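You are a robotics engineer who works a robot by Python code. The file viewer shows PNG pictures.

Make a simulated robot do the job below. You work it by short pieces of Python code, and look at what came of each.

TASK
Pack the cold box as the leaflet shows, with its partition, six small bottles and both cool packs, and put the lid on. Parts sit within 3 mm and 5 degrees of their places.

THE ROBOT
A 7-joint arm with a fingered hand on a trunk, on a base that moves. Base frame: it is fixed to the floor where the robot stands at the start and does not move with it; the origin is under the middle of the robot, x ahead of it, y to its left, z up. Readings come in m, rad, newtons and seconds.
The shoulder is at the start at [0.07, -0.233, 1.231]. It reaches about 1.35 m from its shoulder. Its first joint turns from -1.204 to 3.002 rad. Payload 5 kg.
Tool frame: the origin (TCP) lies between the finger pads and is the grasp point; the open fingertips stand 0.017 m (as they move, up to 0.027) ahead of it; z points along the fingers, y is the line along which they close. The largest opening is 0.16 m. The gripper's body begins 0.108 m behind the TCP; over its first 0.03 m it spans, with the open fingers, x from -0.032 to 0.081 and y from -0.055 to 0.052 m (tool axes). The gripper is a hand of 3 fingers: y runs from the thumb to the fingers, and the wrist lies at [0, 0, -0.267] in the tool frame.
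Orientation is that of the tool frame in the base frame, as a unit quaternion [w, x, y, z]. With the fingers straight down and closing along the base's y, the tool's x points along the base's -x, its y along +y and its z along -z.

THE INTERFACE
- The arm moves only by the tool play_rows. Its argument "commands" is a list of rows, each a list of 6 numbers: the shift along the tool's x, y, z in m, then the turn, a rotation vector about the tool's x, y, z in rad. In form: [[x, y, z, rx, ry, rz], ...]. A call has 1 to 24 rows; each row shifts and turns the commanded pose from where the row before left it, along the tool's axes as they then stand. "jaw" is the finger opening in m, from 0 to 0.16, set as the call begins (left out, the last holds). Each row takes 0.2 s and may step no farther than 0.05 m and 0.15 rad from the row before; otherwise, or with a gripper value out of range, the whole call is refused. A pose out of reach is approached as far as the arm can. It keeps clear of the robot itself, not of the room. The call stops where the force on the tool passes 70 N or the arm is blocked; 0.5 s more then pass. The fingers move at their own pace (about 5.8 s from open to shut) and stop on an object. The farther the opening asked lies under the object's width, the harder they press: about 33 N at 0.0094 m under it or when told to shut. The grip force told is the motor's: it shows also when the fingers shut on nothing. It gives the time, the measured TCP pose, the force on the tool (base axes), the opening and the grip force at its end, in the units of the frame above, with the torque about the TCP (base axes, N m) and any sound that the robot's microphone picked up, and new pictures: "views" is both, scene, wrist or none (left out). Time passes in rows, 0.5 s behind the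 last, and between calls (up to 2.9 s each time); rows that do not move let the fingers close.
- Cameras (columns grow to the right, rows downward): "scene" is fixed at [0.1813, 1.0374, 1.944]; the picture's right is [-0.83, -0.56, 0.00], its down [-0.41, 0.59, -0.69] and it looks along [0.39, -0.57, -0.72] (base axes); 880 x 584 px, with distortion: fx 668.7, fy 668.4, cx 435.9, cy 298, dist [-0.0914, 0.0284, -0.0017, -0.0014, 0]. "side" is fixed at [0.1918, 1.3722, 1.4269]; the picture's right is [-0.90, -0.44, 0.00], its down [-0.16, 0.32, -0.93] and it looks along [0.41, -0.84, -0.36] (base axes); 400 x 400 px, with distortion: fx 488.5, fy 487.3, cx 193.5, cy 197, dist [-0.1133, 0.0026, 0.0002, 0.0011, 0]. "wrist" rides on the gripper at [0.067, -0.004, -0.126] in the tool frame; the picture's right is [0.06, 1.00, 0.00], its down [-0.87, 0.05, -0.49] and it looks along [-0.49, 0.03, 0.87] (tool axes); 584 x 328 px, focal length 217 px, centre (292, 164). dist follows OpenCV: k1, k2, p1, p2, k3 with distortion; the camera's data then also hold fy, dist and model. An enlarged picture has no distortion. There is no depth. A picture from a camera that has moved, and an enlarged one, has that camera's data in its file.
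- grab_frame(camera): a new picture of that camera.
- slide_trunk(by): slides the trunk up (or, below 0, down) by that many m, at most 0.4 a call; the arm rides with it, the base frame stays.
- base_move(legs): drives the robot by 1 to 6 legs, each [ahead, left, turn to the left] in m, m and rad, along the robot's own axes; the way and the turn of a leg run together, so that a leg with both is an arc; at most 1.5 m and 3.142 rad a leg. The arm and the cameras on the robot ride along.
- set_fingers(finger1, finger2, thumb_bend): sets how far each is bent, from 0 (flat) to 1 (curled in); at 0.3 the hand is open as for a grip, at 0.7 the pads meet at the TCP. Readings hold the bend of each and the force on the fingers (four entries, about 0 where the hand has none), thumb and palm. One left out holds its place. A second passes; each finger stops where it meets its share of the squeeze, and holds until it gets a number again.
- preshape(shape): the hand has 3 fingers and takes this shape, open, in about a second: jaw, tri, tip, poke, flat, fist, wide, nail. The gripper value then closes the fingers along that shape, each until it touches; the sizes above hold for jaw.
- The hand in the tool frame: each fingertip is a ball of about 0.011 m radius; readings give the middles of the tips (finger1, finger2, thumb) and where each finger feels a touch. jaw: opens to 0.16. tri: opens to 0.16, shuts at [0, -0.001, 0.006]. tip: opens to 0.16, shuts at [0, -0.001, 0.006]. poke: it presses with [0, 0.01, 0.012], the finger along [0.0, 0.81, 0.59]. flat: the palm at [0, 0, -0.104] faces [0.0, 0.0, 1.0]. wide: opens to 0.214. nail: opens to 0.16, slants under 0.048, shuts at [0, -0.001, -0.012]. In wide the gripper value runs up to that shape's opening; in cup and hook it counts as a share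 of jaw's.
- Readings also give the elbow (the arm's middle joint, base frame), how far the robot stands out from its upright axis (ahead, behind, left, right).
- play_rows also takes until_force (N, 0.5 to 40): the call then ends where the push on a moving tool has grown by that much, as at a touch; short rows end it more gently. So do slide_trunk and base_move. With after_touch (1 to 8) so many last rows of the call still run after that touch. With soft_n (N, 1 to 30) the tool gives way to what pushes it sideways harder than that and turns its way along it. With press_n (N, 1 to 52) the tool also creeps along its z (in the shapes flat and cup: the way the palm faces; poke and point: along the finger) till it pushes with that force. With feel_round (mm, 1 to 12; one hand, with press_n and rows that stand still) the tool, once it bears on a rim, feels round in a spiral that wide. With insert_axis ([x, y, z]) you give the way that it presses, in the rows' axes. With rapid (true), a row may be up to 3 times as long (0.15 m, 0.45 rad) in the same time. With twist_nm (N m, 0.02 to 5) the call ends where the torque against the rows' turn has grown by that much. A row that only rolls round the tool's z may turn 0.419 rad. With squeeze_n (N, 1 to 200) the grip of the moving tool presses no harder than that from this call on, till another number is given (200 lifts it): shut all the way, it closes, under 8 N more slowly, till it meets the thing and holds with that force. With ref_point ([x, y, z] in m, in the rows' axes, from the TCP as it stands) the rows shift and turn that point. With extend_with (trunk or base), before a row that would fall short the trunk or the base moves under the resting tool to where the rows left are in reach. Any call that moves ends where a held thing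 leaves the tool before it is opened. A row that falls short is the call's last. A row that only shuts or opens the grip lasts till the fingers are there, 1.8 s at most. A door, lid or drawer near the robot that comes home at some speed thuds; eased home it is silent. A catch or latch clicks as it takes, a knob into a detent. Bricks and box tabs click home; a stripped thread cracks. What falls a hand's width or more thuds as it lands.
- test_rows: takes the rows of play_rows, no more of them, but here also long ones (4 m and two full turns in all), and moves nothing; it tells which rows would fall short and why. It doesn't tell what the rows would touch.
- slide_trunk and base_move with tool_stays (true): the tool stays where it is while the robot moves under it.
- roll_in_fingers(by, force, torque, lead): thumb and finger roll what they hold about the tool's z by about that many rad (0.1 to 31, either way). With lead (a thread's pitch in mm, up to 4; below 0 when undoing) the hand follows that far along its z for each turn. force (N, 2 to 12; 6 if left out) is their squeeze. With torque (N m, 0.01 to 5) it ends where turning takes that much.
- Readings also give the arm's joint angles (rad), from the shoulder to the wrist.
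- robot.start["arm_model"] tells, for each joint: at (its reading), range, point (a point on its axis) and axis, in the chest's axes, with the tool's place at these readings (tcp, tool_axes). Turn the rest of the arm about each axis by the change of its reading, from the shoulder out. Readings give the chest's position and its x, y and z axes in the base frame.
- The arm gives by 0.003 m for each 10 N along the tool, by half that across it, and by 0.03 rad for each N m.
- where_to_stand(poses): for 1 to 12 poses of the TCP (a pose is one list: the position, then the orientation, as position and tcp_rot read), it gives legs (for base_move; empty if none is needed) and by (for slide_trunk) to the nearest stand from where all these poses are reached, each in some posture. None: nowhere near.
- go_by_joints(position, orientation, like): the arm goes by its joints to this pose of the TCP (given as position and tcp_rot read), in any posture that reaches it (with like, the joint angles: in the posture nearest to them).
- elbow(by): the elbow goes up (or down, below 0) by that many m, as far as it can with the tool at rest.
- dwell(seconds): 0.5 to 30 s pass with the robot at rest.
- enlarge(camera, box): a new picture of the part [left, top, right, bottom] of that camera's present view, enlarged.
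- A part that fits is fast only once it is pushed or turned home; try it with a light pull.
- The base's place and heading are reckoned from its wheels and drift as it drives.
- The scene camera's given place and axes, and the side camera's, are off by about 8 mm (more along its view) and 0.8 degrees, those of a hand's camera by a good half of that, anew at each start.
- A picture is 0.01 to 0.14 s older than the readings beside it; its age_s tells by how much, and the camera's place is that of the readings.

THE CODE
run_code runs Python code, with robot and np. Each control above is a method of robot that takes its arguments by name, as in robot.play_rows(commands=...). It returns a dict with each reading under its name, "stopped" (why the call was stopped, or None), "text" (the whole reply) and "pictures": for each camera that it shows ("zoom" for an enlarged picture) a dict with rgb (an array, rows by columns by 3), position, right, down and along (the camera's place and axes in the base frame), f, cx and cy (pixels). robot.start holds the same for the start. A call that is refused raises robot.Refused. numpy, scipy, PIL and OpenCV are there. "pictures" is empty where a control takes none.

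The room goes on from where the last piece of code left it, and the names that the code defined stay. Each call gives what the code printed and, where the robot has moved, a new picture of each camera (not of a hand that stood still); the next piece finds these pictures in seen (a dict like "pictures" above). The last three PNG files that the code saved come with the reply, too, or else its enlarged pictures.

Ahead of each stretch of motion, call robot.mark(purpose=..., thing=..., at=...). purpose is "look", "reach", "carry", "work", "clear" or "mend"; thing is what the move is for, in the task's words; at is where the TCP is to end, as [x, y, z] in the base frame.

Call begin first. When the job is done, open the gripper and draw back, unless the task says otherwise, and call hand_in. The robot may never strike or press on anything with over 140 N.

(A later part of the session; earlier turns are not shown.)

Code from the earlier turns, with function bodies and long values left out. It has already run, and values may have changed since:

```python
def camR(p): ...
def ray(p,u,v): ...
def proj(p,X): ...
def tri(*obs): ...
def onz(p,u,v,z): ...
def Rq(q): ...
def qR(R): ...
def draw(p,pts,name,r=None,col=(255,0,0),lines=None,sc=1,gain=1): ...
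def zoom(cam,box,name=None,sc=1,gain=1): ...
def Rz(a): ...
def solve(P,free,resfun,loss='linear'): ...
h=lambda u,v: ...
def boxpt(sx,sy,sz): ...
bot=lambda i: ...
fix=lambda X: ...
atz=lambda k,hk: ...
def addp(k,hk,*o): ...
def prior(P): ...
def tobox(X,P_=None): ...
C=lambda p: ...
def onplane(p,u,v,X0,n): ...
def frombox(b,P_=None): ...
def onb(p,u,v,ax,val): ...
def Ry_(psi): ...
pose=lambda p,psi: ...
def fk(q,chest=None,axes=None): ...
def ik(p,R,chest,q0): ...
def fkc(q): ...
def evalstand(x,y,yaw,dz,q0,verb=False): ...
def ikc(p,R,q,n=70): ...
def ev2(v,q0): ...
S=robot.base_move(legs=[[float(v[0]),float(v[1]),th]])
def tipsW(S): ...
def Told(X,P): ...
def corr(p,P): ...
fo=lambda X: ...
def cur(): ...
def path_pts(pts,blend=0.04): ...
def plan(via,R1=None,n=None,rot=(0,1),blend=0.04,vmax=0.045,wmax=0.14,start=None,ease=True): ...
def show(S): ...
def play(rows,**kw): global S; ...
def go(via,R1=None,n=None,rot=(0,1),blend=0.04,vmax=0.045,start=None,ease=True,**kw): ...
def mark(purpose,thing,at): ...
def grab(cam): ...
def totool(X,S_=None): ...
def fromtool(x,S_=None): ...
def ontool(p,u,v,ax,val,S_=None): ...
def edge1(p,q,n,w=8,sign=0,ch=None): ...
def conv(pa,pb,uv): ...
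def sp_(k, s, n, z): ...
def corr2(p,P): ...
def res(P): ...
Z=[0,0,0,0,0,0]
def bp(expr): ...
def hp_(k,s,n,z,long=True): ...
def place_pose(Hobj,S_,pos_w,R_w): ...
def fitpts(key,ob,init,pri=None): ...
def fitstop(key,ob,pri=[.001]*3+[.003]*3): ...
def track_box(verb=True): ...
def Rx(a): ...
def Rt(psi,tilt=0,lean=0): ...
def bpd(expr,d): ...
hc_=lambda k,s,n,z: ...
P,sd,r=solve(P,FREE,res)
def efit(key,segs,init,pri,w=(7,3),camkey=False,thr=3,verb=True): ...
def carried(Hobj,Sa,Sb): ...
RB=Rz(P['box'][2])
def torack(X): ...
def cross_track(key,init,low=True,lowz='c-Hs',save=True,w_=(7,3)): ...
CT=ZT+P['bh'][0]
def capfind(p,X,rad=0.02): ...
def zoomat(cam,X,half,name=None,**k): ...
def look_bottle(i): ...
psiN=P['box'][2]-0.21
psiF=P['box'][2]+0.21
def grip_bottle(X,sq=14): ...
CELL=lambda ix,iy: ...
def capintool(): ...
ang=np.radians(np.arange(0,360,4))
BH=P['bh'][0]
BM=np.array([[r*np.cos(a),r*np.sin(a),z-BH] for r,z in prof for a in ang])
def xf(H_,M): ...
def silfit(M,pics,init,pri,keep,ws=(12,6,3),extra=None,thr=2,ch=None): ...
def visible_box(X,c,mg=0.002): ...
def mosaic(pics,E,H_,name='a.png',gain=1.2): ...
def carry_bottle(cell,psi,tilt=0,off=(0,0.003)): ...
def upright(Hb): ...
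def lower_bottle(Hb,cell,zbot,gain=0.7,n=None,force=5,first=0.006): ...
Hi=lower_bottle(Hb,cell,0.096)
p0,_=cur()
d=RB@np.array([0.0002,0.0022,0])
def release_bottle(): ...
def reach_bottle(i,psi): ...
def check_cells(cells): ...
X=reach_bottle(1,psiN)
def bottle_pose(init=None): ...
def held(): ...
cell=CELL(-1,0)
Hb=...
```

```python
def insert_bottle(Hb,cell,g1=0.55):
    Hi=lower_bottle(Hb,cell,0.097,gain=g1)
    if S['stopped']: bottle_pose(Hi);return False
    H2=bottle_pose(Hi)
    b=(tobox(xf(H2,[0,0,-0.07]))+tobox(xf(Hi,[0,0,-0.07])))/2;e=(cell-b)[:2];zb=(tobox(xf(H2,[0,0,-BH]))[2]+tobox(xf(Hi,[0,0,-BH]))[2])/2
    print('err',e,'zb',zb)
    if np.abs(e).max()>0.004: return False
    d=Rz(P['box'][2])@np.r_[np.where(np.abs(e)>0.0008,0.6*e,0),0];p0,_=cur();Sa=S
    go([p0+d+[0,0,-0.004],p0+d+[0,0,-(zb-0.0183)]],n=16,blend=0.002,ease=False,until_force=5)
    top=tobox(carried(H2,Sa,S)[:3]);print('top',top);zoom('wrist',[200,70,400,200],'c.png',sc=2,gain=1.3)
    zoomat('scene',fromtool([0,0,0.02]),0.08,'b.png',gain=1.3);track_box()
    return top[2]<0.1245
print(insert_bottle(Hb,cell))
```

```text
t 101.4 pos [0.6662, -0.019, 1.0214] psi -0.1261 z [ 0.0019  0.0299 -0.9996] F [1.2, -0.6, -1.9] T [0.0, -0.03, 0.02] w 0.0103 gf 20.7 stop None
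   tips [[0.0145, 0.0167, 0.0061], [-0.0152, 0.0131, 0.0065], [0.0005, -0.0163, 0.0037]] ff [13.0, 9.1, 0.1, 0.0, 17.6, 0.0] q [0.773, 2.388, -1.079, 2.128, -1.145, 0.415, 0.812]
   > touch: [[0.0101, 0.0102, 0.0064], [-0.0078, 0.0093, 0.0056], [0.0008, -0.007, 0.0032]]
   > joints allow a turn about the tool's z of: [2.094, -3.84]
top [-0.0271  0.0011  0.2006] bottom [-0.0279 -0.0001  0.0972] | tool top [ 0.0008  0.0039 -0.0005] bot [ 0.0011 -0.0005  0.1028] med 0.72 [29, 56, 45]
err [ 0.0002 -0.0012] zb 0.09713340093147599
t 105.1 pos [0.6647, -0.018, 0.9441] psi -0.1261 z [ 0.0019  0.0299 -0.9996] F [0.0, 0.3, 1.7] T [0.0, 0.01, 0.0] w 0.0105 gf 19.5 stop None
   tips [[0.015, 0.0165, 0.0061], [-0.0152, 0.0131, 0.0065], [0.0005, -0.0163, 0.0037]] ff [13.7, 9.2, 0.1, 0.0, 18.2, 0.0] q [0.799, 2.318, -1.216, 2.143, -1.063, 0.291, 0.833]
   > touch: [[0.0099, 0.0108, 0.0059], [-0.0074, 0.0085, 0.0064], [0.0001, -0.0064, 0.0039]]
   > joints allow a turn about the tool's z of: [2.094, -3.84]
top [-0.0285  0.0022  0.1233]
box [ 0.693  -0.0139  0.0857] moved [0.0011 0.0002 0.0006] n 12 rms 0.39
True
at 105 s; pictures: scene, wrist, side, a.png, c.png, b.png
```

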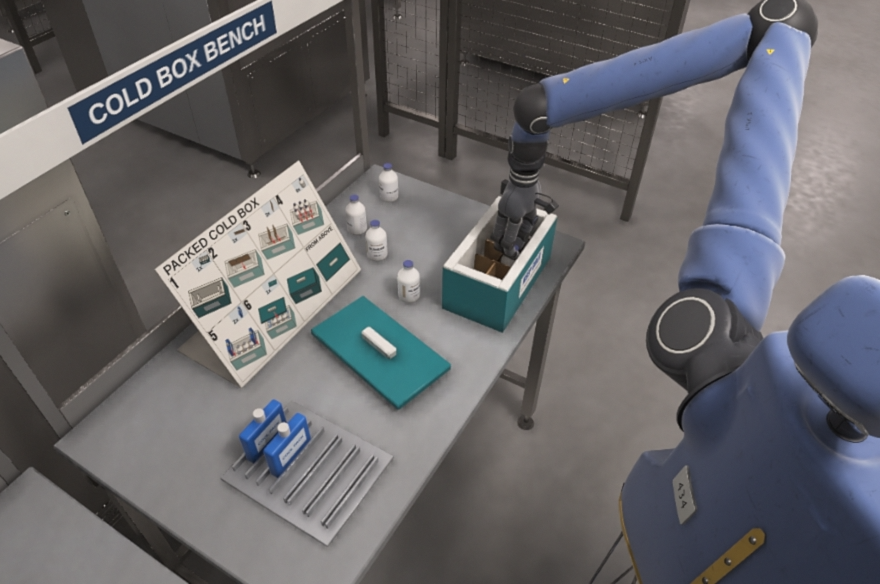

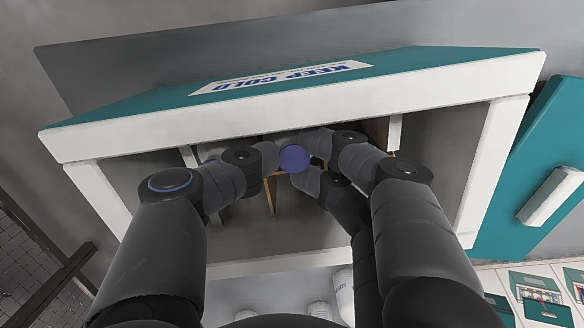

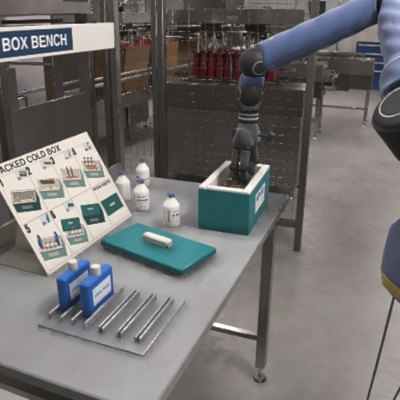

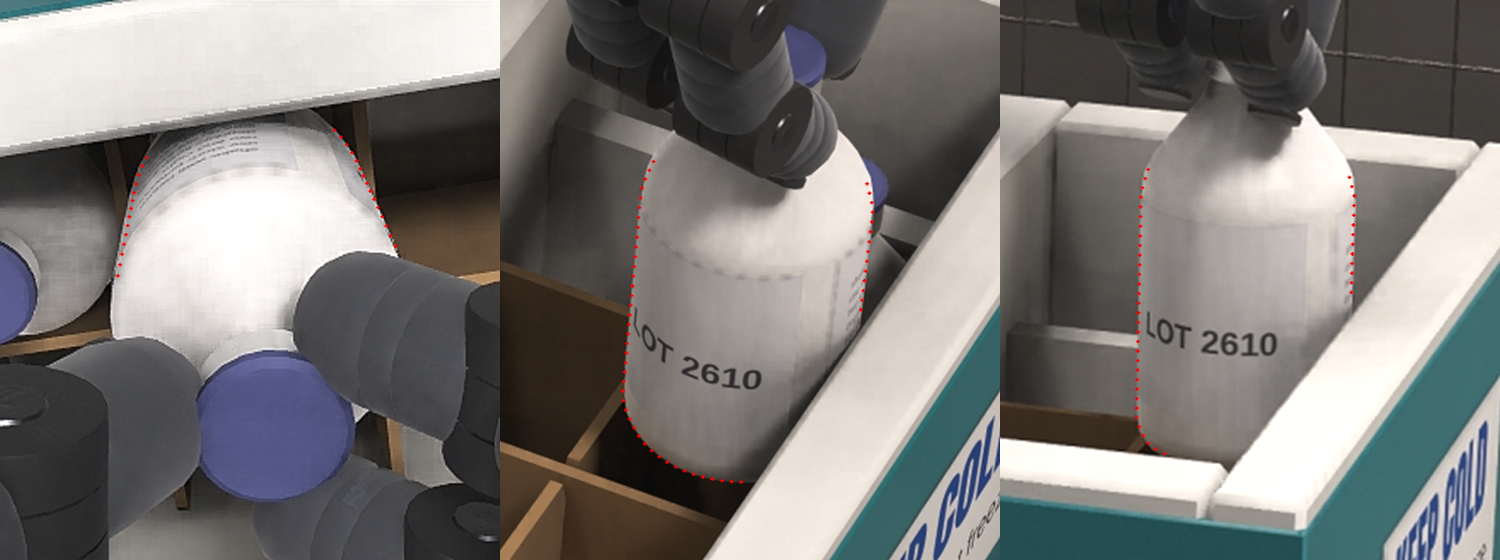

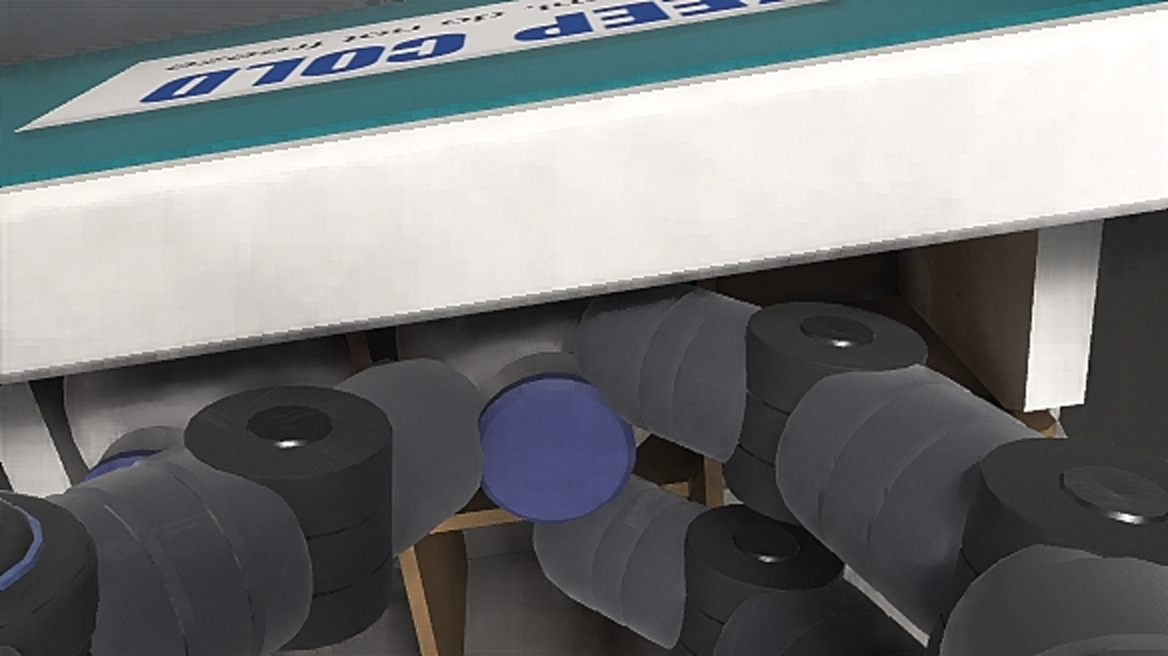

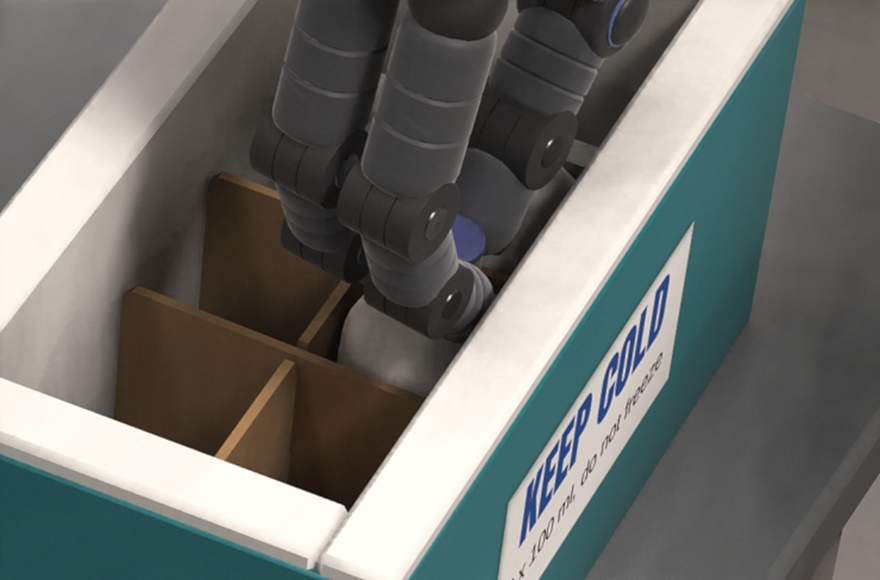

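```python
release_bottle()
X=reach_bottle(0,psiN)
track_box();check_cells([(-1,-1),(-1,0)])
cell=CELL(-1,1)
if np.linalg.norm(X[:2]-P['b0'])<0.004 and not S['stopped'] and grip_bottle(X,20) and held():
    carry_bottle(cell,psiN,-0.03,off=(0,0.004));Hb=bottle_pose();print(cell)
```

```text
t 107.9 pos [0.6652, -0.0178, 0.9734] psi -0.1261 z [ 0.0019  0.0299 -0.9996] F [-0.1, -0.2, -0.7] T [0.01, 0.01, 0.01] w 0.0263 gf 0.0 stop None
   tips [[0.0149, 0.024, 0.0069], [-0.0154, 0.0237, 0.006], [0.0007, -0.0247, 0.0053]] ff [0.0, 0.0, 0.0, 0.0, 0.0, 0.1] q [0.787, 2.347, -1.159, 2.142, -1.093, 0.34, 0.829]
   > joints allow a turn about the tool's z of: [2.094, -3.84]
t 111.0 pos [0.8409, 0.1371, 0.9538] psi -0.1161 z [ 0.0001  0.002  -1.    ] F [0.5, 0.1, 0.2] T [0.0, 0.02, -0.02] w 0.0319 gf 0.0 stop None
   tips [[0.0147, 0.0269, 0.0074], [-0.0152, 0.027, 0.0063], [-0.0004, -0.0283, 0.0048]] ff [0.1, 0.1, 0.0, 0.0, 0.0, 0.0] q [0.36, 1.991, -0.609, 1.909, -1.232, 0.293, 1.019]
   > joints allow a turn about the tool's z of: [1.92, -4.189]
cap [0.843  0.1415 0.9237] model [0.8433 0.1428 0.9249] tool [-0.0015  0.0046  0.0301] area 5094
box [ 0.6929 -0.0138  0.0853] moved [0.001  0.0003 0.0002] n 10 rms 0.27
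(-1, -1) scene@z (array([ 0.0027, -0.001 ,  0.1214]), 2073) tri (array([ 0.0033, -0.0016,  0.1209]), 331)
(-1, 0) scene@z (array([-0.0006,  0.0012,  0.1214]), 2273) tri (array([-0.001 ,  0.0024,  0.1225]), 578)
t 112.1 pos [0.844, 0.1405, 0.9234] psi -0.1161 z [ 0.0001  0.002  -1.    ] F [-0.4, -0.3, -0.5] T [0.01, -0.05, 0.0] w 0.0278 gf 0.0 stop None
   tips [[0.0143, 0.0251, 0.007], [-0.0153, 0.0235, 0.006], [-0.0002, -0.0252, 0.0046]] ff [0.1, 0.0, 0.1, 0.0, 0.1, 0.0] q [0.351, 1.962, -0.634, 1.909, -1.208, 0.257, 1.028]
   > joints allow a turn about the tool's z of: [1.92, -4.189]
cap in tool [ 0.0011  0.0009 -0.0003]
t 113.7 pos [0.8438, 0.1404, 0.9236] psi -0.1161 z [ 0.0002  0.004  -1.    ] F [0.0, 0.7, -0.3] T [0.02, 0.05, -0.01] w 0.0116 gf 20.2 stop None
   tips [[0.0156, 0.0162, 0.0063], [-0.0148, 0.0156, 0.0065], [0.0003, -0.0149, 0.0041]] ff [10.3, 12.6, 0.0, 0.1, 17.2, 0.1] q [0.353, 1.962, -0.635, 1.909, -1.206, 0.257, 1.028]
   > mean force: [-0.02, 0.14, 0.32]
   > touch: [[0.0093, 0.0118, 0.0067], [-0.0095, 0.0097, 0.0059], [0.0011, -0.0069, 0.0042]]
   > joints allow a turn about the tool's z of: [1.92, -4.189]
t 117.5 pos [0.6588, 0.039, 1.0651] psi -0.1261 z [ 0.0072  0.0196 -0.9998] F [-0.6, -0.5, -1.3] T [-0.01, -0.01, 0.02] w 0.0116 gf 20.4 stop None
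   tips [[0.0152, 0.0146, 0.0059], [-0.0148, 0.0156, 0.0065], [0.0003, -0.0149, 0.0041]] ff [10.0, 12.7, 0.0, 0.1, 16.8, 0.0] q [0.728, 2.407, -0.918, 2.206, -1.178, 0.468, 0.941]
   > touch: [[0.0086, 0.0104, 0.0056], [-0.0102, 0.0098, 0.006], [0.0017, -0.0072, 0.0036]]
   > joints allow a turn about the tool's z of: [2.094, -3.84]
top [-0.0273  0.0589  0.2444] bottom [-0.0273  0.0557  0.1411] | tool top [-0.0014  0.0037 -0.0007] bot [-0.0016 -0.0015  0.1025] med 0.75 [50, 81, 76]
[-0.0278  0.0559  0.    ]
at 118 s; pictures: scene, wrist, side, b.png, a.png
```

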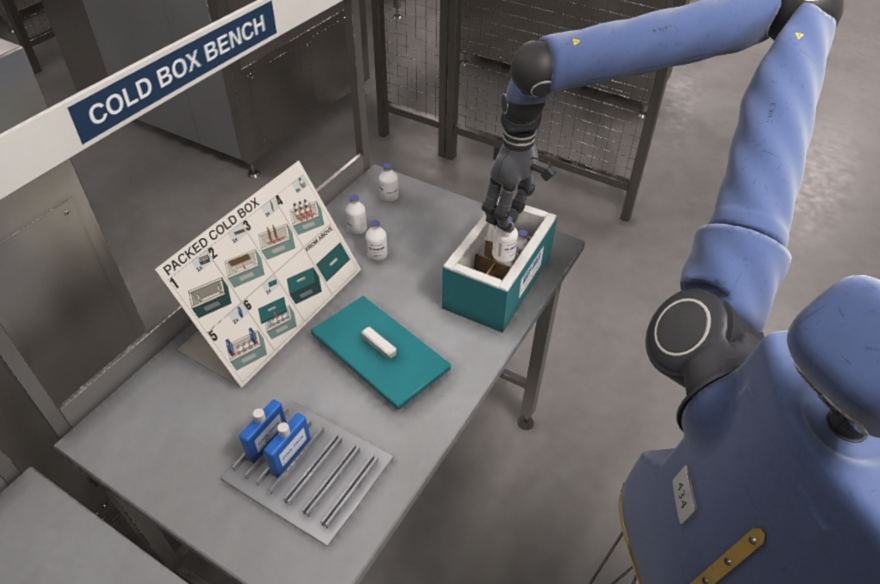

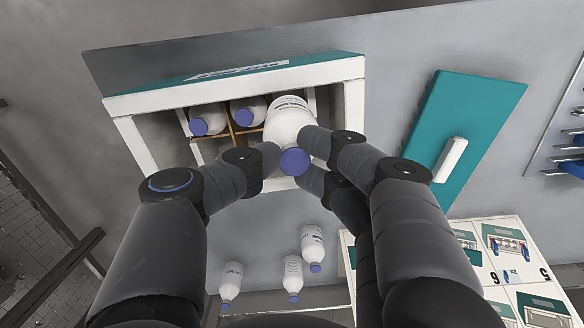

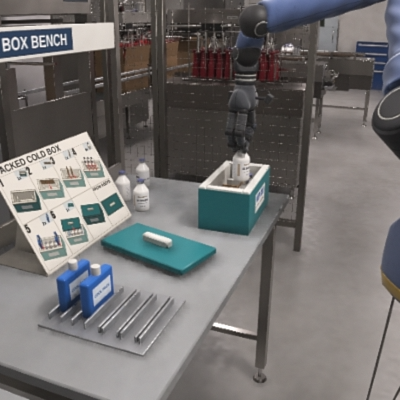

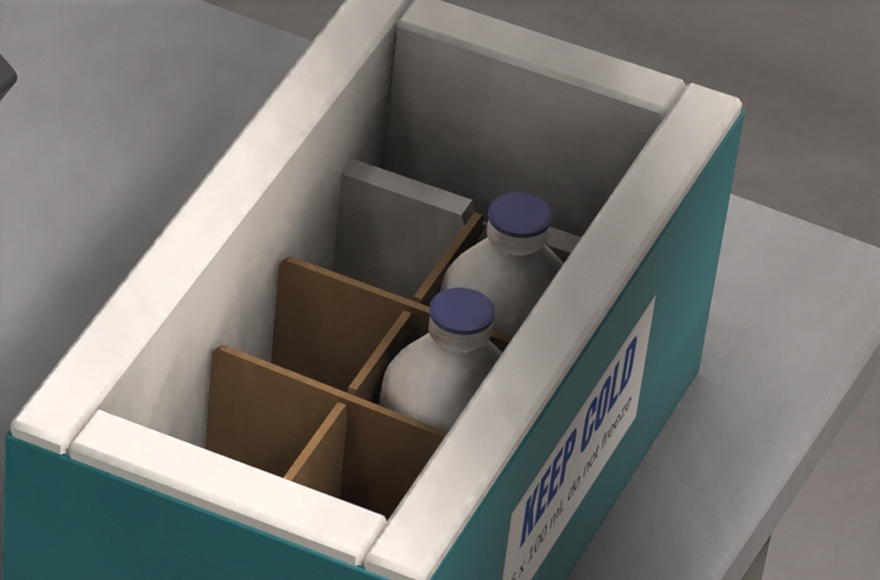

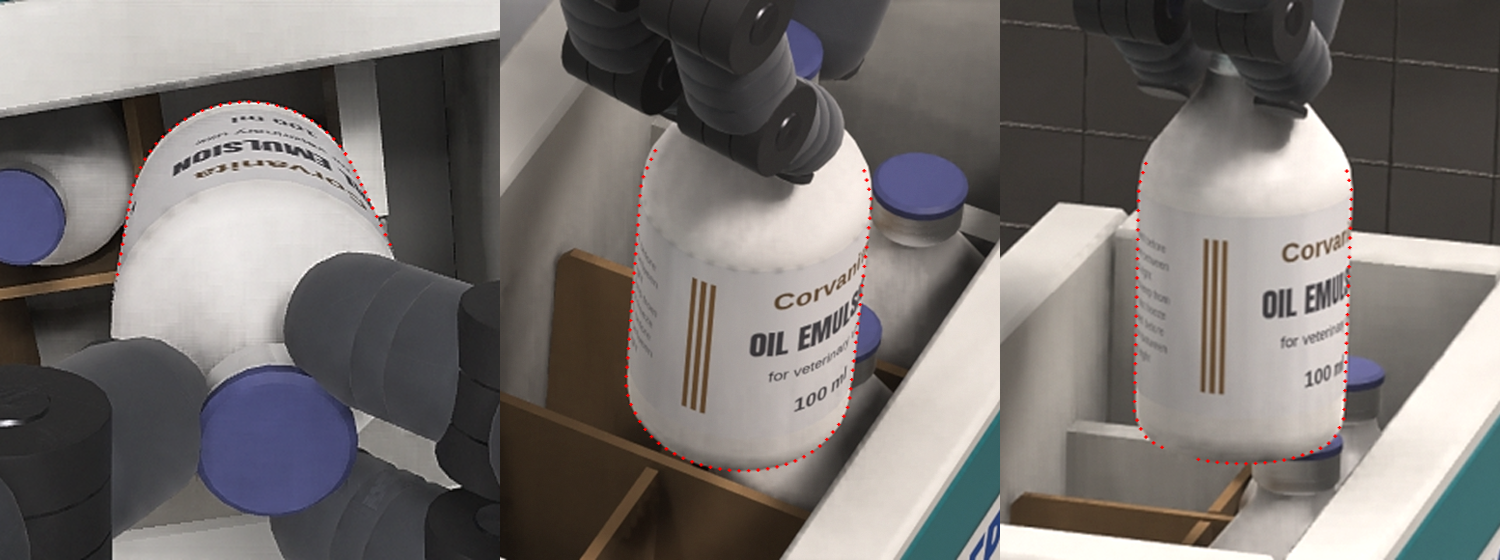

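```python
wA=zoom('wrist',[165,80,300,190]);SA=S
print(insert_bottle(Hb,cell))
```

```text
t 120.5 pos [0.6599, 0.0338, 1.0235] psi -0.1241 z [ 0.0075  0.0556 -0.9984] F [0.6, -0.7, -1.2] T [-0.02, 0.03, -0.01] w 0.0116 gf 19.8 stop None
   tips [[0.0152, 0.0146, 0.0059], [-0.0148, 0.0156, 0.0065], [0.0003, -0.0161, 0.0037]] ff [9.5, 12.6, 0.0, 0.0, 16.3, 0.0] q [0.766, 2.372, -1.019, 2.206, -1.126, 0.415, 0.93]
   > touch: [[0.0087, 0.0109, 0.0061], [-0.0097, 0.0102, 0.0053], [0.0014, -0.0066, 0.0045]]
   > joints allow a turn about the tool's z of: [2.094, -4.014]
top [-0.0269  0.054   0.2043] bottom [-0.0266  0.0553  0.1009] | tool top [-0.0011  0.0042 -0.002 ] bot [-0.001  -0.0003  0.1012] med 0.78 [32, 53, 38]
err [-0.0012  0.0015] zb 0.10023553175703481
t 124.5 pos [0.6583, 0.0357, 0.9429] psi -0.1241 z [ 0.0073  0.0536 -0.9985] F [-0.3, -0.6, -0.7] T [-0.05, -0.02, 0.0] w 0.0112 gf 20.0 stop stopped in row 16: the force on the tool changed by as much as was asked; the commanded pose now lies on the row's line, as far along as the tool got
   tips [[0.0152, 0.0146, 0.0059], [-0.015, 0.0149, 0.0059], [0.0003, -0.0161, 0.0037]] ff [9.6, 12.9, 0.0, 0.1, 16.4, 0.1] q [0.785, 2.299, -1.164, 2.222, -1.044, 0.279, 0.942]
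   > touch: [[0.009, 0.0111, 0.0061], [-0.0103, 0.0095, 0.0068], [0.0016, -0.0071, 0.0052]]
   > joints allow a turn about the tool's z of: [2.094, -4.014]
   > stopped in row 16: the force on the tool changed by as much as was asked; the commanded pose now lies on the row's line, as far along as the tool got
top [-0.0283  0.056   0.1237]
box [ 0.693  -0.014   0.0858] moved [0.0011 0.0002 0.0007] n 12 rms 0.38
True
at 124 s; pictures: scene, wrist, side, a.png, c.png, b.png
```

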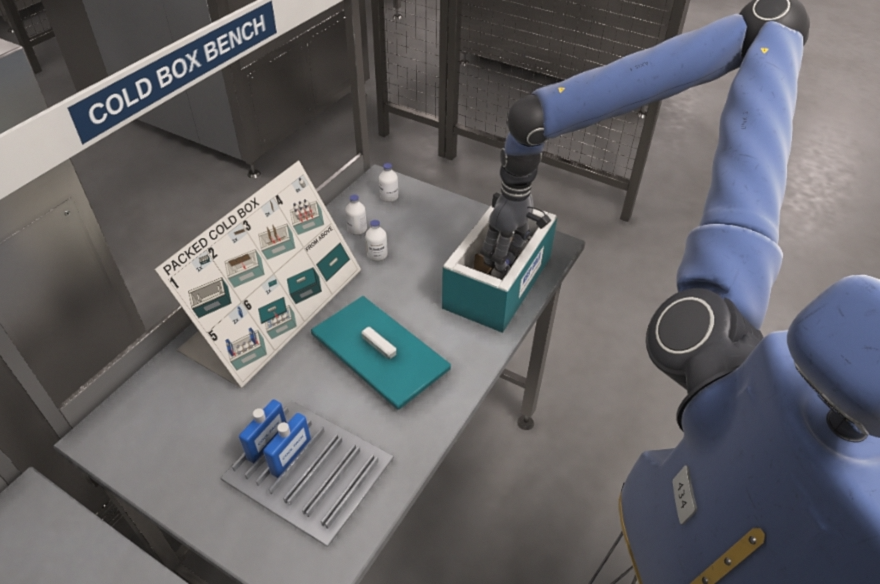

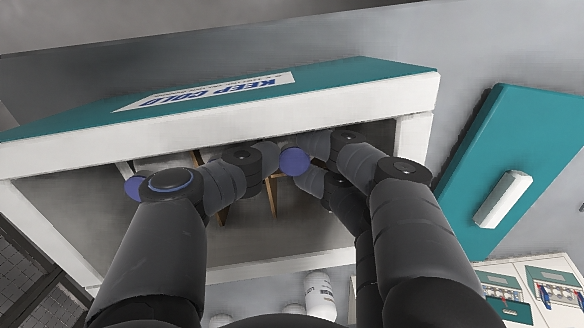

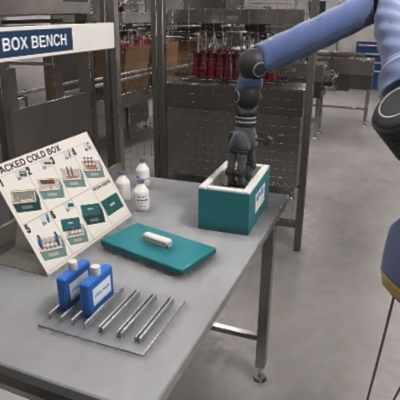

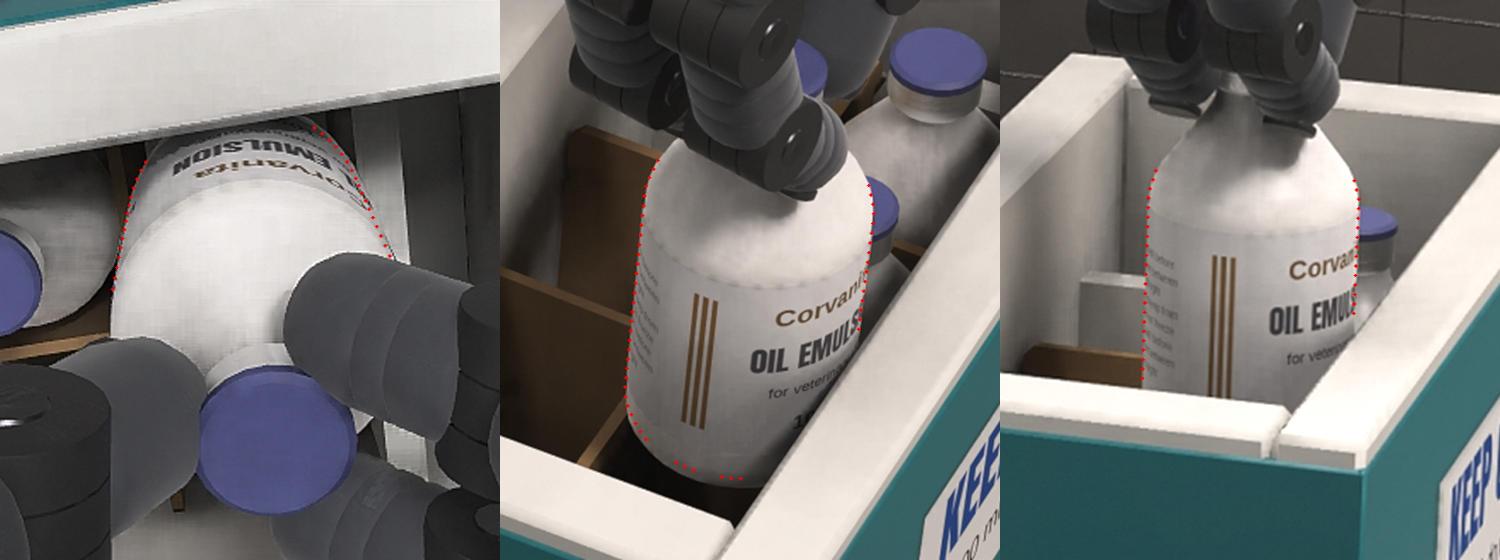

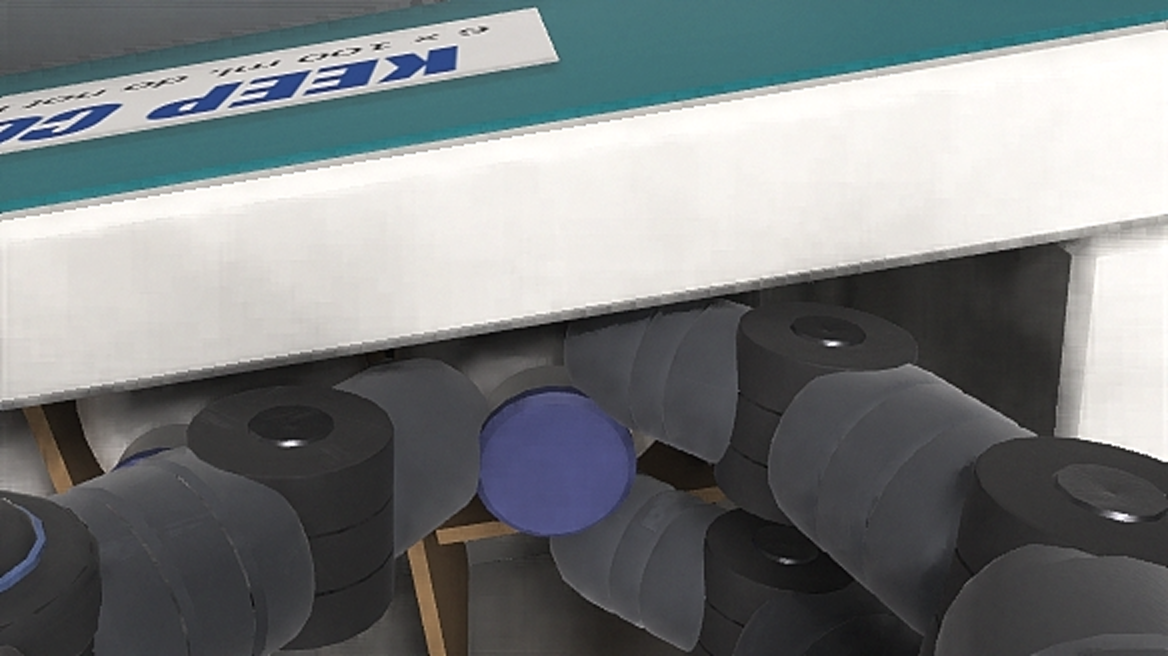

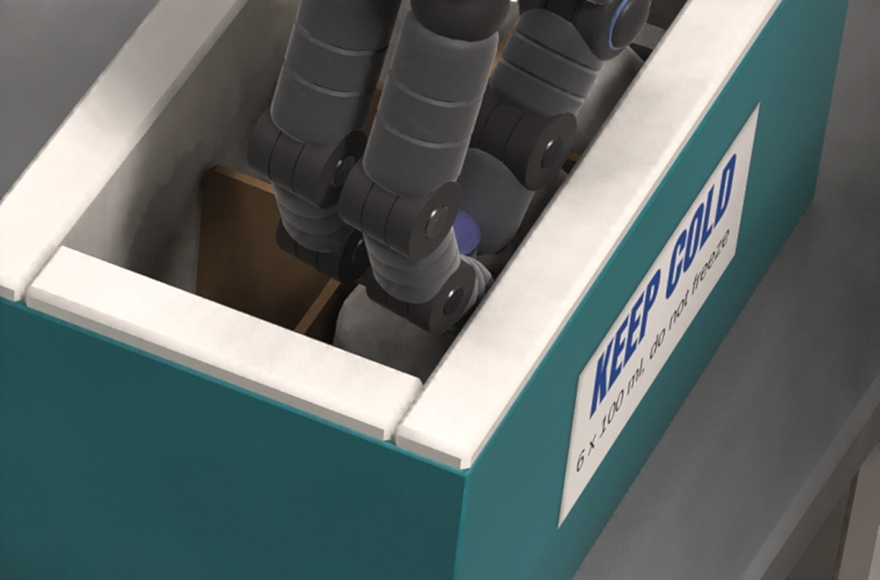

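```python
release_bottle()
p0,_=cur();b=np.r_[P['b5'],CT]
t=robot.test_rows(commands=plan([np.r_[p0[:2],1.005],np.r_[b[:2],1.005],b,np.r_[b[:2],1.1]],Rt(psiF),vmax=0.1,blend=0.001))['text'];print(t)
if t.startswith('every row'):
    X=reach_bottle(5,psiF)
    track_box();check_cells([(-1,-1),(-1,0),(-1,1)])
```

```text
t 126.6 pos [0.6571, 0.0354, 0.9729] psi -0.1260 z [ 0.0055  0.0557 -0.9984] F [0.6, 0.0, -0.2] T [-0.01, 0.0, -0.02] w 0.0272 gf 0.1 stop None
   tips [[0.0144, 0.0241, 0.0059], [-0.0153, 0.0244, 0.0058], [0.0009, -0.0251, 0.0055]] ff [0.1, 0.0, 0.0, 0.0, 0.1, 0.0] q [0.777, 2.33, -1.11, 2.222, -1.072, 0.33, 0.942]
   > joints allow a turn about the tool's z of: [2.094, -4.014]
every row is in reach
fingertips at the last pose, as now bent (base frame): [[1.086, -0.118, 1.094], [1.114, -0.11, 1.094], [1.114, -0.161, 1.095]]
t 130.9 pos [1.1107, -0.1383, 0.9515] psi 0.2991 z [-0.0043  0.0014 -1.    ] F [0.0, 0.7, 0.3] T [0.05, 0.01, 0.0] w 0.0324 gf 0.1 stop None
   tips [[0.0152, 0.0268, 0.0052], [-0.0151, 0.0262, 0.0063], [0.0, -0.0279, 0.0045]] ff [0.0, 0.1, 0.0, 0.0, 0.0, 0.1] q [-0.749, 2.042, -0.377, 0.731, -0.81, 1.058, 0.143]
   > joints allow a turn about the tool's z of: [3.316, -4.887]
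cap [ 1.1069 -0.137   0.9237] model [ 1.1062 -0.1364  0.9249] tool [0.0032 0.0023 0.0278] area 5311
box [ 0.6931 -0.0139  0.0846] moved [ 0.0011  0.0003 -0.0004] n 10 rms 0.48
(-1, -1) scene@z (array([ 0.0022, -0.0009,  0.1214]), 2219) tri (array([0.0016, 0.0006, 0.1227]), 574)
(-1, 0) scene@z (array([-0.0004,  0.0012,  0.1214]), 2328) tri (array([-0.001 ,  0.0026,  0.1227]), 629)
(-1, 1) scene@z (array([-0.0008, -0.0015,  0.1214]), 2475) tri (array([-0.0013, -0.0005,  0.1224]), 673)
at 131 s; pictures: scene, wrist, side, a.png, b.png
```

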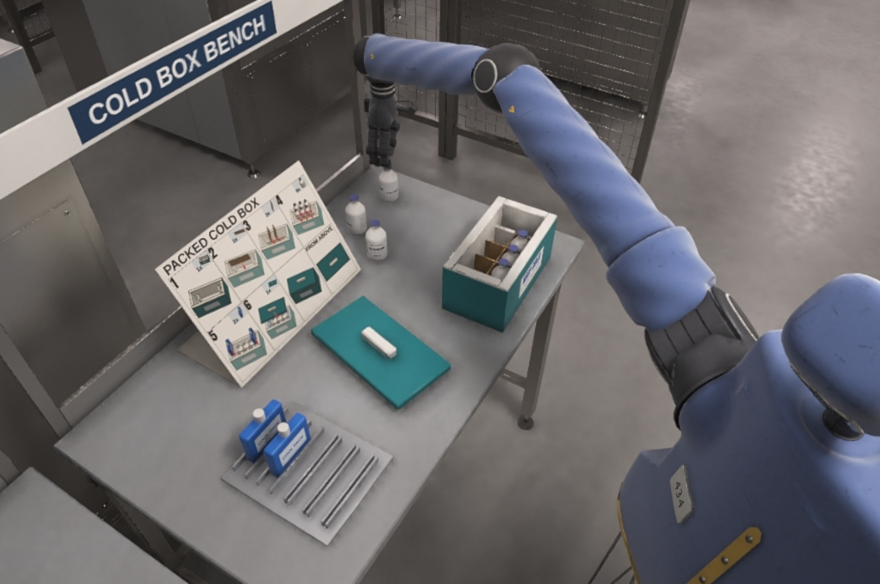

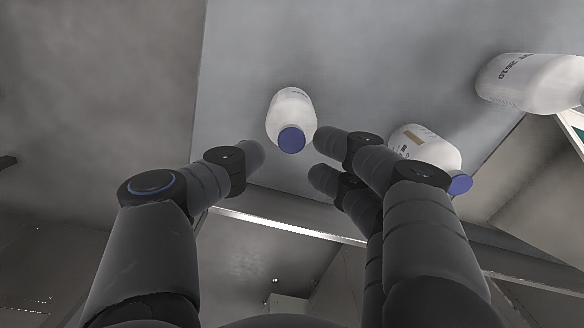

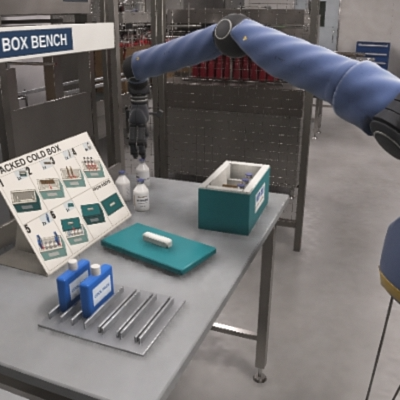

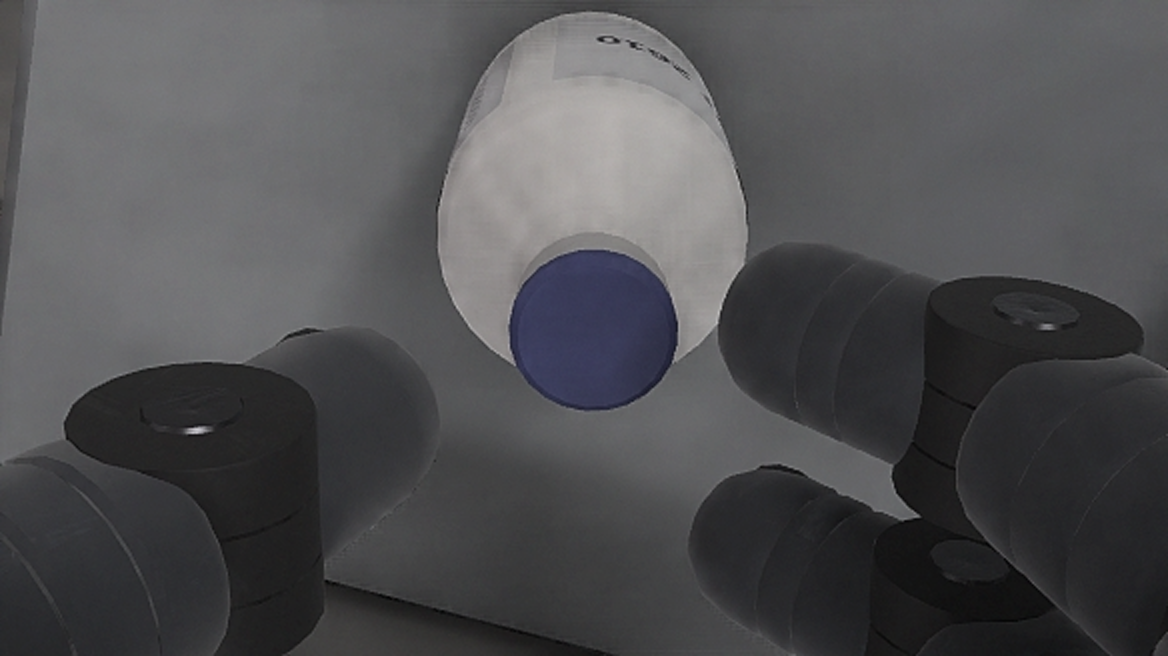

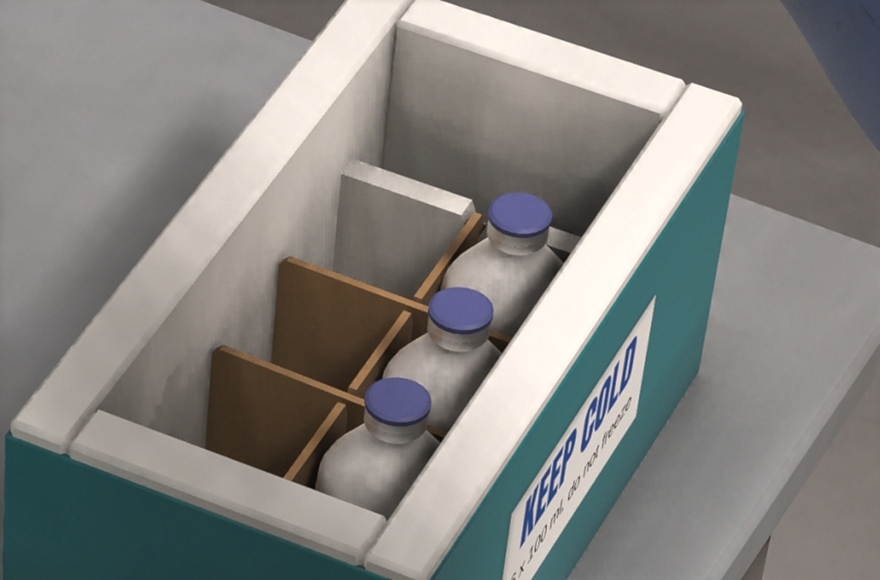

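```python
P['box']=np.array([0.693,-0.0139,0.0856])
def carry_bottle(cell,psi,tilt=0,off=(0,0.004)):
    p0,_=cur();R=Rt(psi,tilt);t=frombox(cell+[0,0,0.1347+BH+0.009])-R@[off[0],off[1],0]
    mark('carry','small bottle',t-[0,0,0.1245])
    go([np.r_[p0[:2],1.098],np.r_[t[:2],1.098],t],R,rot=(0.2,0.9),blend=[0.1,0.028],vmax=0.042)
cell=CELL(1,-1)
if grip_bottle(X,20) and held():
    carry_bottle(cell,psiF,-0.035);Hb=bottle_pose();print(cell)
    wB=zoom('wrist',[190,20,440,170],'b.png',sc=2);SB=S
```

```text
t 132.0 pos [1.1078, -0.141, 0.9223] psi 0.2971 z [-0.0043  0.0014 -1.    ] F [-0.7, 0.4, -0.3] T [-0.01, 0.01, -0.01] w 0.0277 gf 0.0 stop None
   tips [[0.0156, 0.0246, 0.0053], [-0.0152, 0.0237, 0.0064], [-0.0001, -0.026, 0.0045]] ff [0.0, 0.0, 0.0, 0.0, 0.0, 0.0] q [-0.763, 2.018, -0.353, 0.749, -0.791, 1.018, 0.159]
   > joints allow a turn about the tool's z of: [3.316, -4.887]
cap in tool [-0.0003  0.0041 -0.0014]
t 133.6 pos [1.1079, -0.1411, 0.922] psi 0.2971 z [-0.0023  0.0017 -1.    ] F [-1.2, 0.1, -0.9] T [0.0, 0.01, 0.01] w 0.0104 gf 13.6 stop None
   tips [[0.0146, 0.0155, 0.0057], [-0.0158, 0.0129, 0.0058], [-0.0002, -0.0169, 0.0038]] ff [8.0, 7.4, 0.1, 0.0, 11.5, 0.0] q [-0.763, 2.018, -0.353, 0.749, -0.791, 1.018, 0.157]
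   > mean force: [0.0, 0.24, 0.02]
   > touch: [[0.0101, 0.0095, 0.0066], [-0.0084, 0.0102, 0.0064], [-0.0007, -0.008, 0.0055]]
   > joints allow a turn about the tool's z of: [3.316, -4.887]
t 137.7 pos [0.7233, -0.0698, 1.072] psi 0.2951 z [-0.009   0.033  -0.9994] F [0.8, 0.2, -1.1] T [0.03, -0.02, 0.01] w 0.0103 gf 19.8 stop None
   tips [[0.0143, 0.0139, 0.006], [-0.0158, 0.0129, 0.0058], [-0.0002, -0.0157, 0.0043]] ff [12.1, 10.4, 0.0, 0.1, 16.8, 0.0] q [0.623, 2.4, -1.023, 1.922, -1.124, 0.559, 0.258]
   > touch: [[0.0094, 0.0099, 0.0077], [-0.0091, 0.01, 0.0069], [-0.0007, -0.0065, 0.0046]]
   > joints allow a turn about the tool's z of: [2.793, -3.316]
top [ 0.0242 -0.0551  0.252 ] bottom [ 0.0255 -0.0562  0.1487] | tool top [ 0.0005  0.0034 -0.0014] bot [-0.0005 -0.0015  0.1018] med 1.1 [50, 79, 76]
[ 0.028  -0.0563  0.    ]
at 138 s; pictures: scene, wrist, side, a.png, b.png
```

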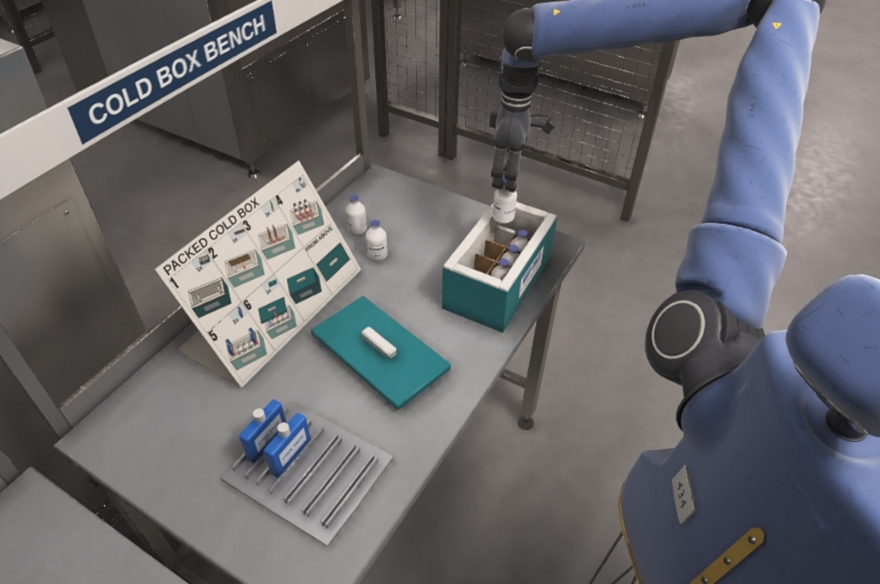

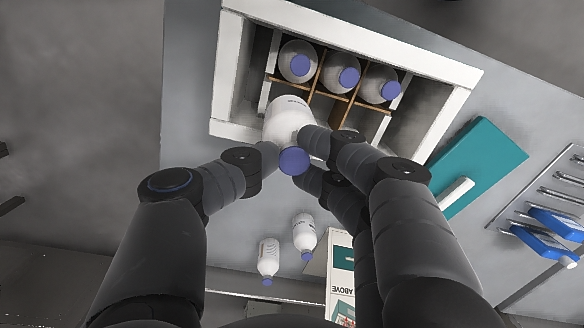

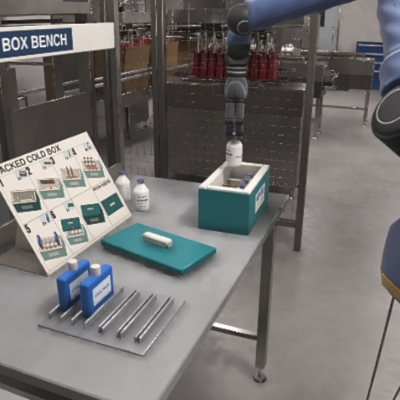

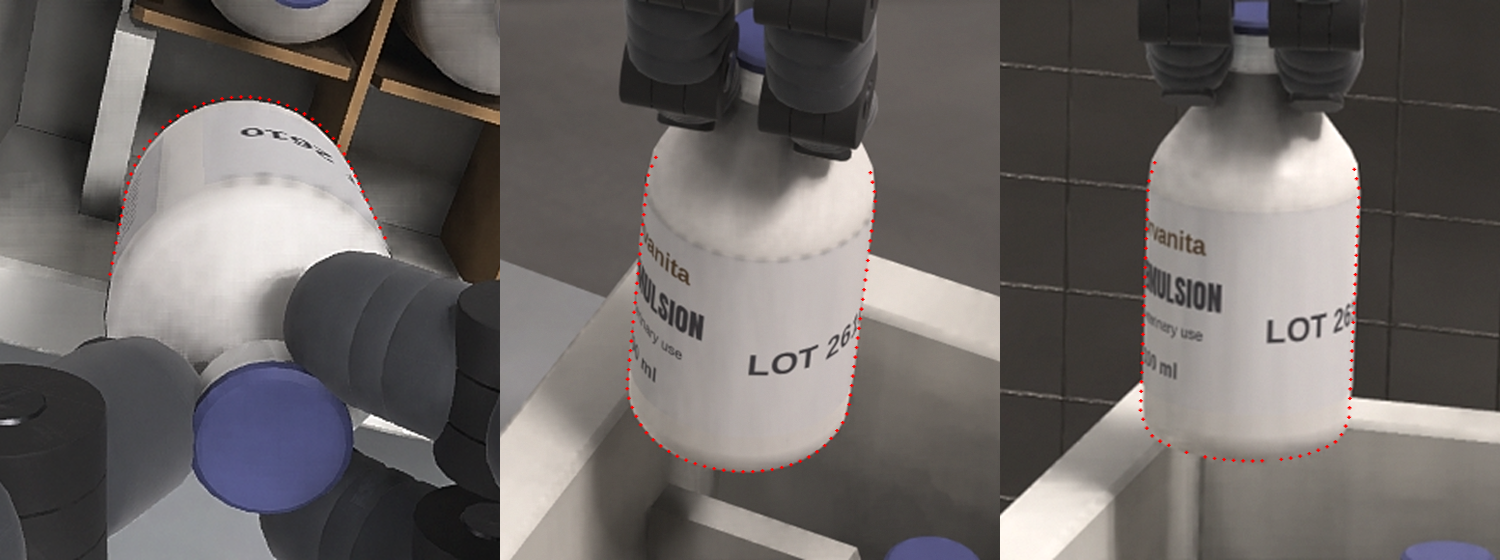

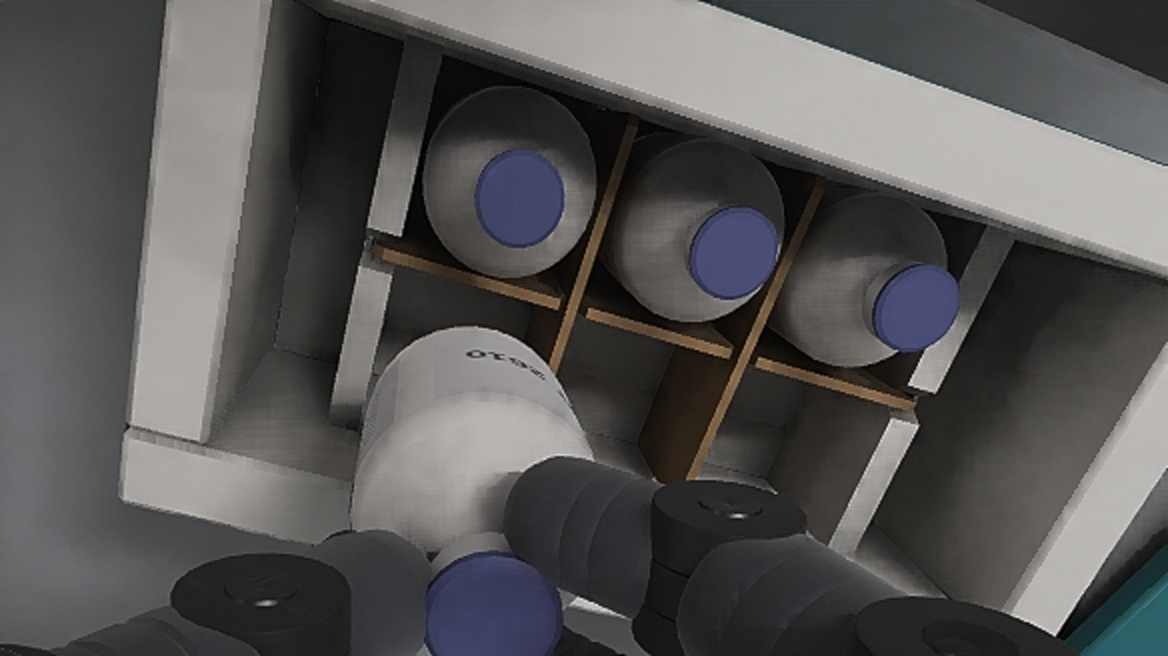

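```python
fitstop('sB',[(wB,bp(e),*h(u,v)) for e,u,v in [('-mo,-r1,rh',368,227),('-mo,-r0,rh',402,237),('mo,-r1,rh',360,265),('mo,-r0,rh',393,275),('-mo,r0,rh',909,384),('-mo,r1,rh',936,393),('mo,r0,rh',891,416),('mo,r1,rh',918,424),('ex,-ey,rim',201,440)]])
for c in [(-1,-1),(-1,0),(-1,1)]:
    Xc=frombox(CELL(*c)+[0,0,0.1214]);f=capfind(wB,Xc);print(c,tobox(onz(corr2(wB,P),f[0],f[1],Xc[2])))
prof=[(0.0205,0),(0.0233,0.0017),(0.0248,0.0055),(0.0248,0.062),(0.0225,0.071),(0.0105,0.089)]
BM=np.array([[r*np.cos(a),r*np.sin(a),z-BH] for r,z in prof for a in ang])
Hb=bottle_pose()
print(insert_bottle(Hb,cell))
```

```text
sB [ 0.0001 -0.0001 -0.0003 -0.0007 -0.0006 -0.    ] res [-0.5 -0.6 -0.8 -0.7 -0.5  0.2 -0.6 -0.1 -0.2  0.1 -0.1 -0.4  0.6  0.7  0.5  0.5  1.6  0.2  0.2 -0.2 -0.4 -0.3 -0.3 -0. ]
(-1, -1) [-0.0263 -0.0556  0.1214]
(-1, 0) [-0.0289  0.0026  0.1214]
(-1, 1) [-0.0292  0.0566  0.1214]
top [ 0.0233 -0.0554  0.2517] bottom [ 0.0258 -0.0561  0.1484] | tool top [ 0.0014  0.0033 -0.0011] bot [-0.0007 -0.0014  0.1021] med 1.22 [50, 77, 74]
t 140.4 pos [0.7283, -0.0703, 1.0194] psi 0.2956 z [-0.0322  0.0397 -0.9987] F [0.5, 0.5, -1.3] T [0.0, -0.05, 0.04] w 0.0107 gf 20.1 stop None
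   tips [[0.0143, 0.0139, 0.006], [-0.0158, 0.0129, 0.0058], [-0.0002, -0.0157, 0.0043]] ff [12.9, 11.0, 0.0, 0.1, 18.0, 0.0] q [0.627, 2.337, -1.084, 1.916, -1.089, 0.506, 0.272]
   > touch: [[0.0098, 0.0098, 0.0074], [-0.0088, 0.0097, 0.0067], [-0.0013, -0.0071, 0.0053]]
   > joints allow a turn about the tool's z of: [2.793, -3.491]
top [ 0.0287 -0.0563  0.1989] bottom [ 0.0272 -0.0561  0.0955] | tool top [ 0.001   0.0032 -0.0008] bot [ 0.0004 -0.0012  0.1025] med 1.1 [50, 77, 77]
err [-0.     -0.0001] zb 0.09567510828574893
t 144.5 pos [0.7296, -0.0702, 0.943] psi 0.2955 z [-0.0299  0.038  -0.9988] F [-1.1, -0.6, -0.8] T [0.02, -0.01, 0.0] w 0.0108 gf 19.6 stop stopped in row 16: the force on the tool changed by as much as was asked; the commanded pose now lies on the row's line, as far along as the tool got
   tips [[0.0143, 0.0139, 0.006], [-0.0158, 0.0129, 0.0058], [-0.0002, -0.0157, 0.0043]] ff [13.2, 11.4, 0.0, 0.0, 18.5, 0.1] q [0.654, 2.264, -1.192, 1.927, -1.012, 0.407, 0.298]
   > touch: [[0.0097, 0.0092, 0.0076], [-0.0088, 0.0094, 0.0072], [-0.0016, -0.0068, 0.0039]]
   > joints allow a turn about the tool's z of: [2.793, -3.491]
   > stopped in row 16: the force on the tool changed by as much as was asked; the commanded pose now lies on the row's line, as far along as the tool got
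top [ 0.0301 -0.0563  0.1225]
box [ 0.693  -0.014   0.0859] moved [0.0011 0.0002 0.0009] n 13 rms 0.36
True
at 145 s; pictures: scene, wrist, side, a.png, c.png, b.png
```

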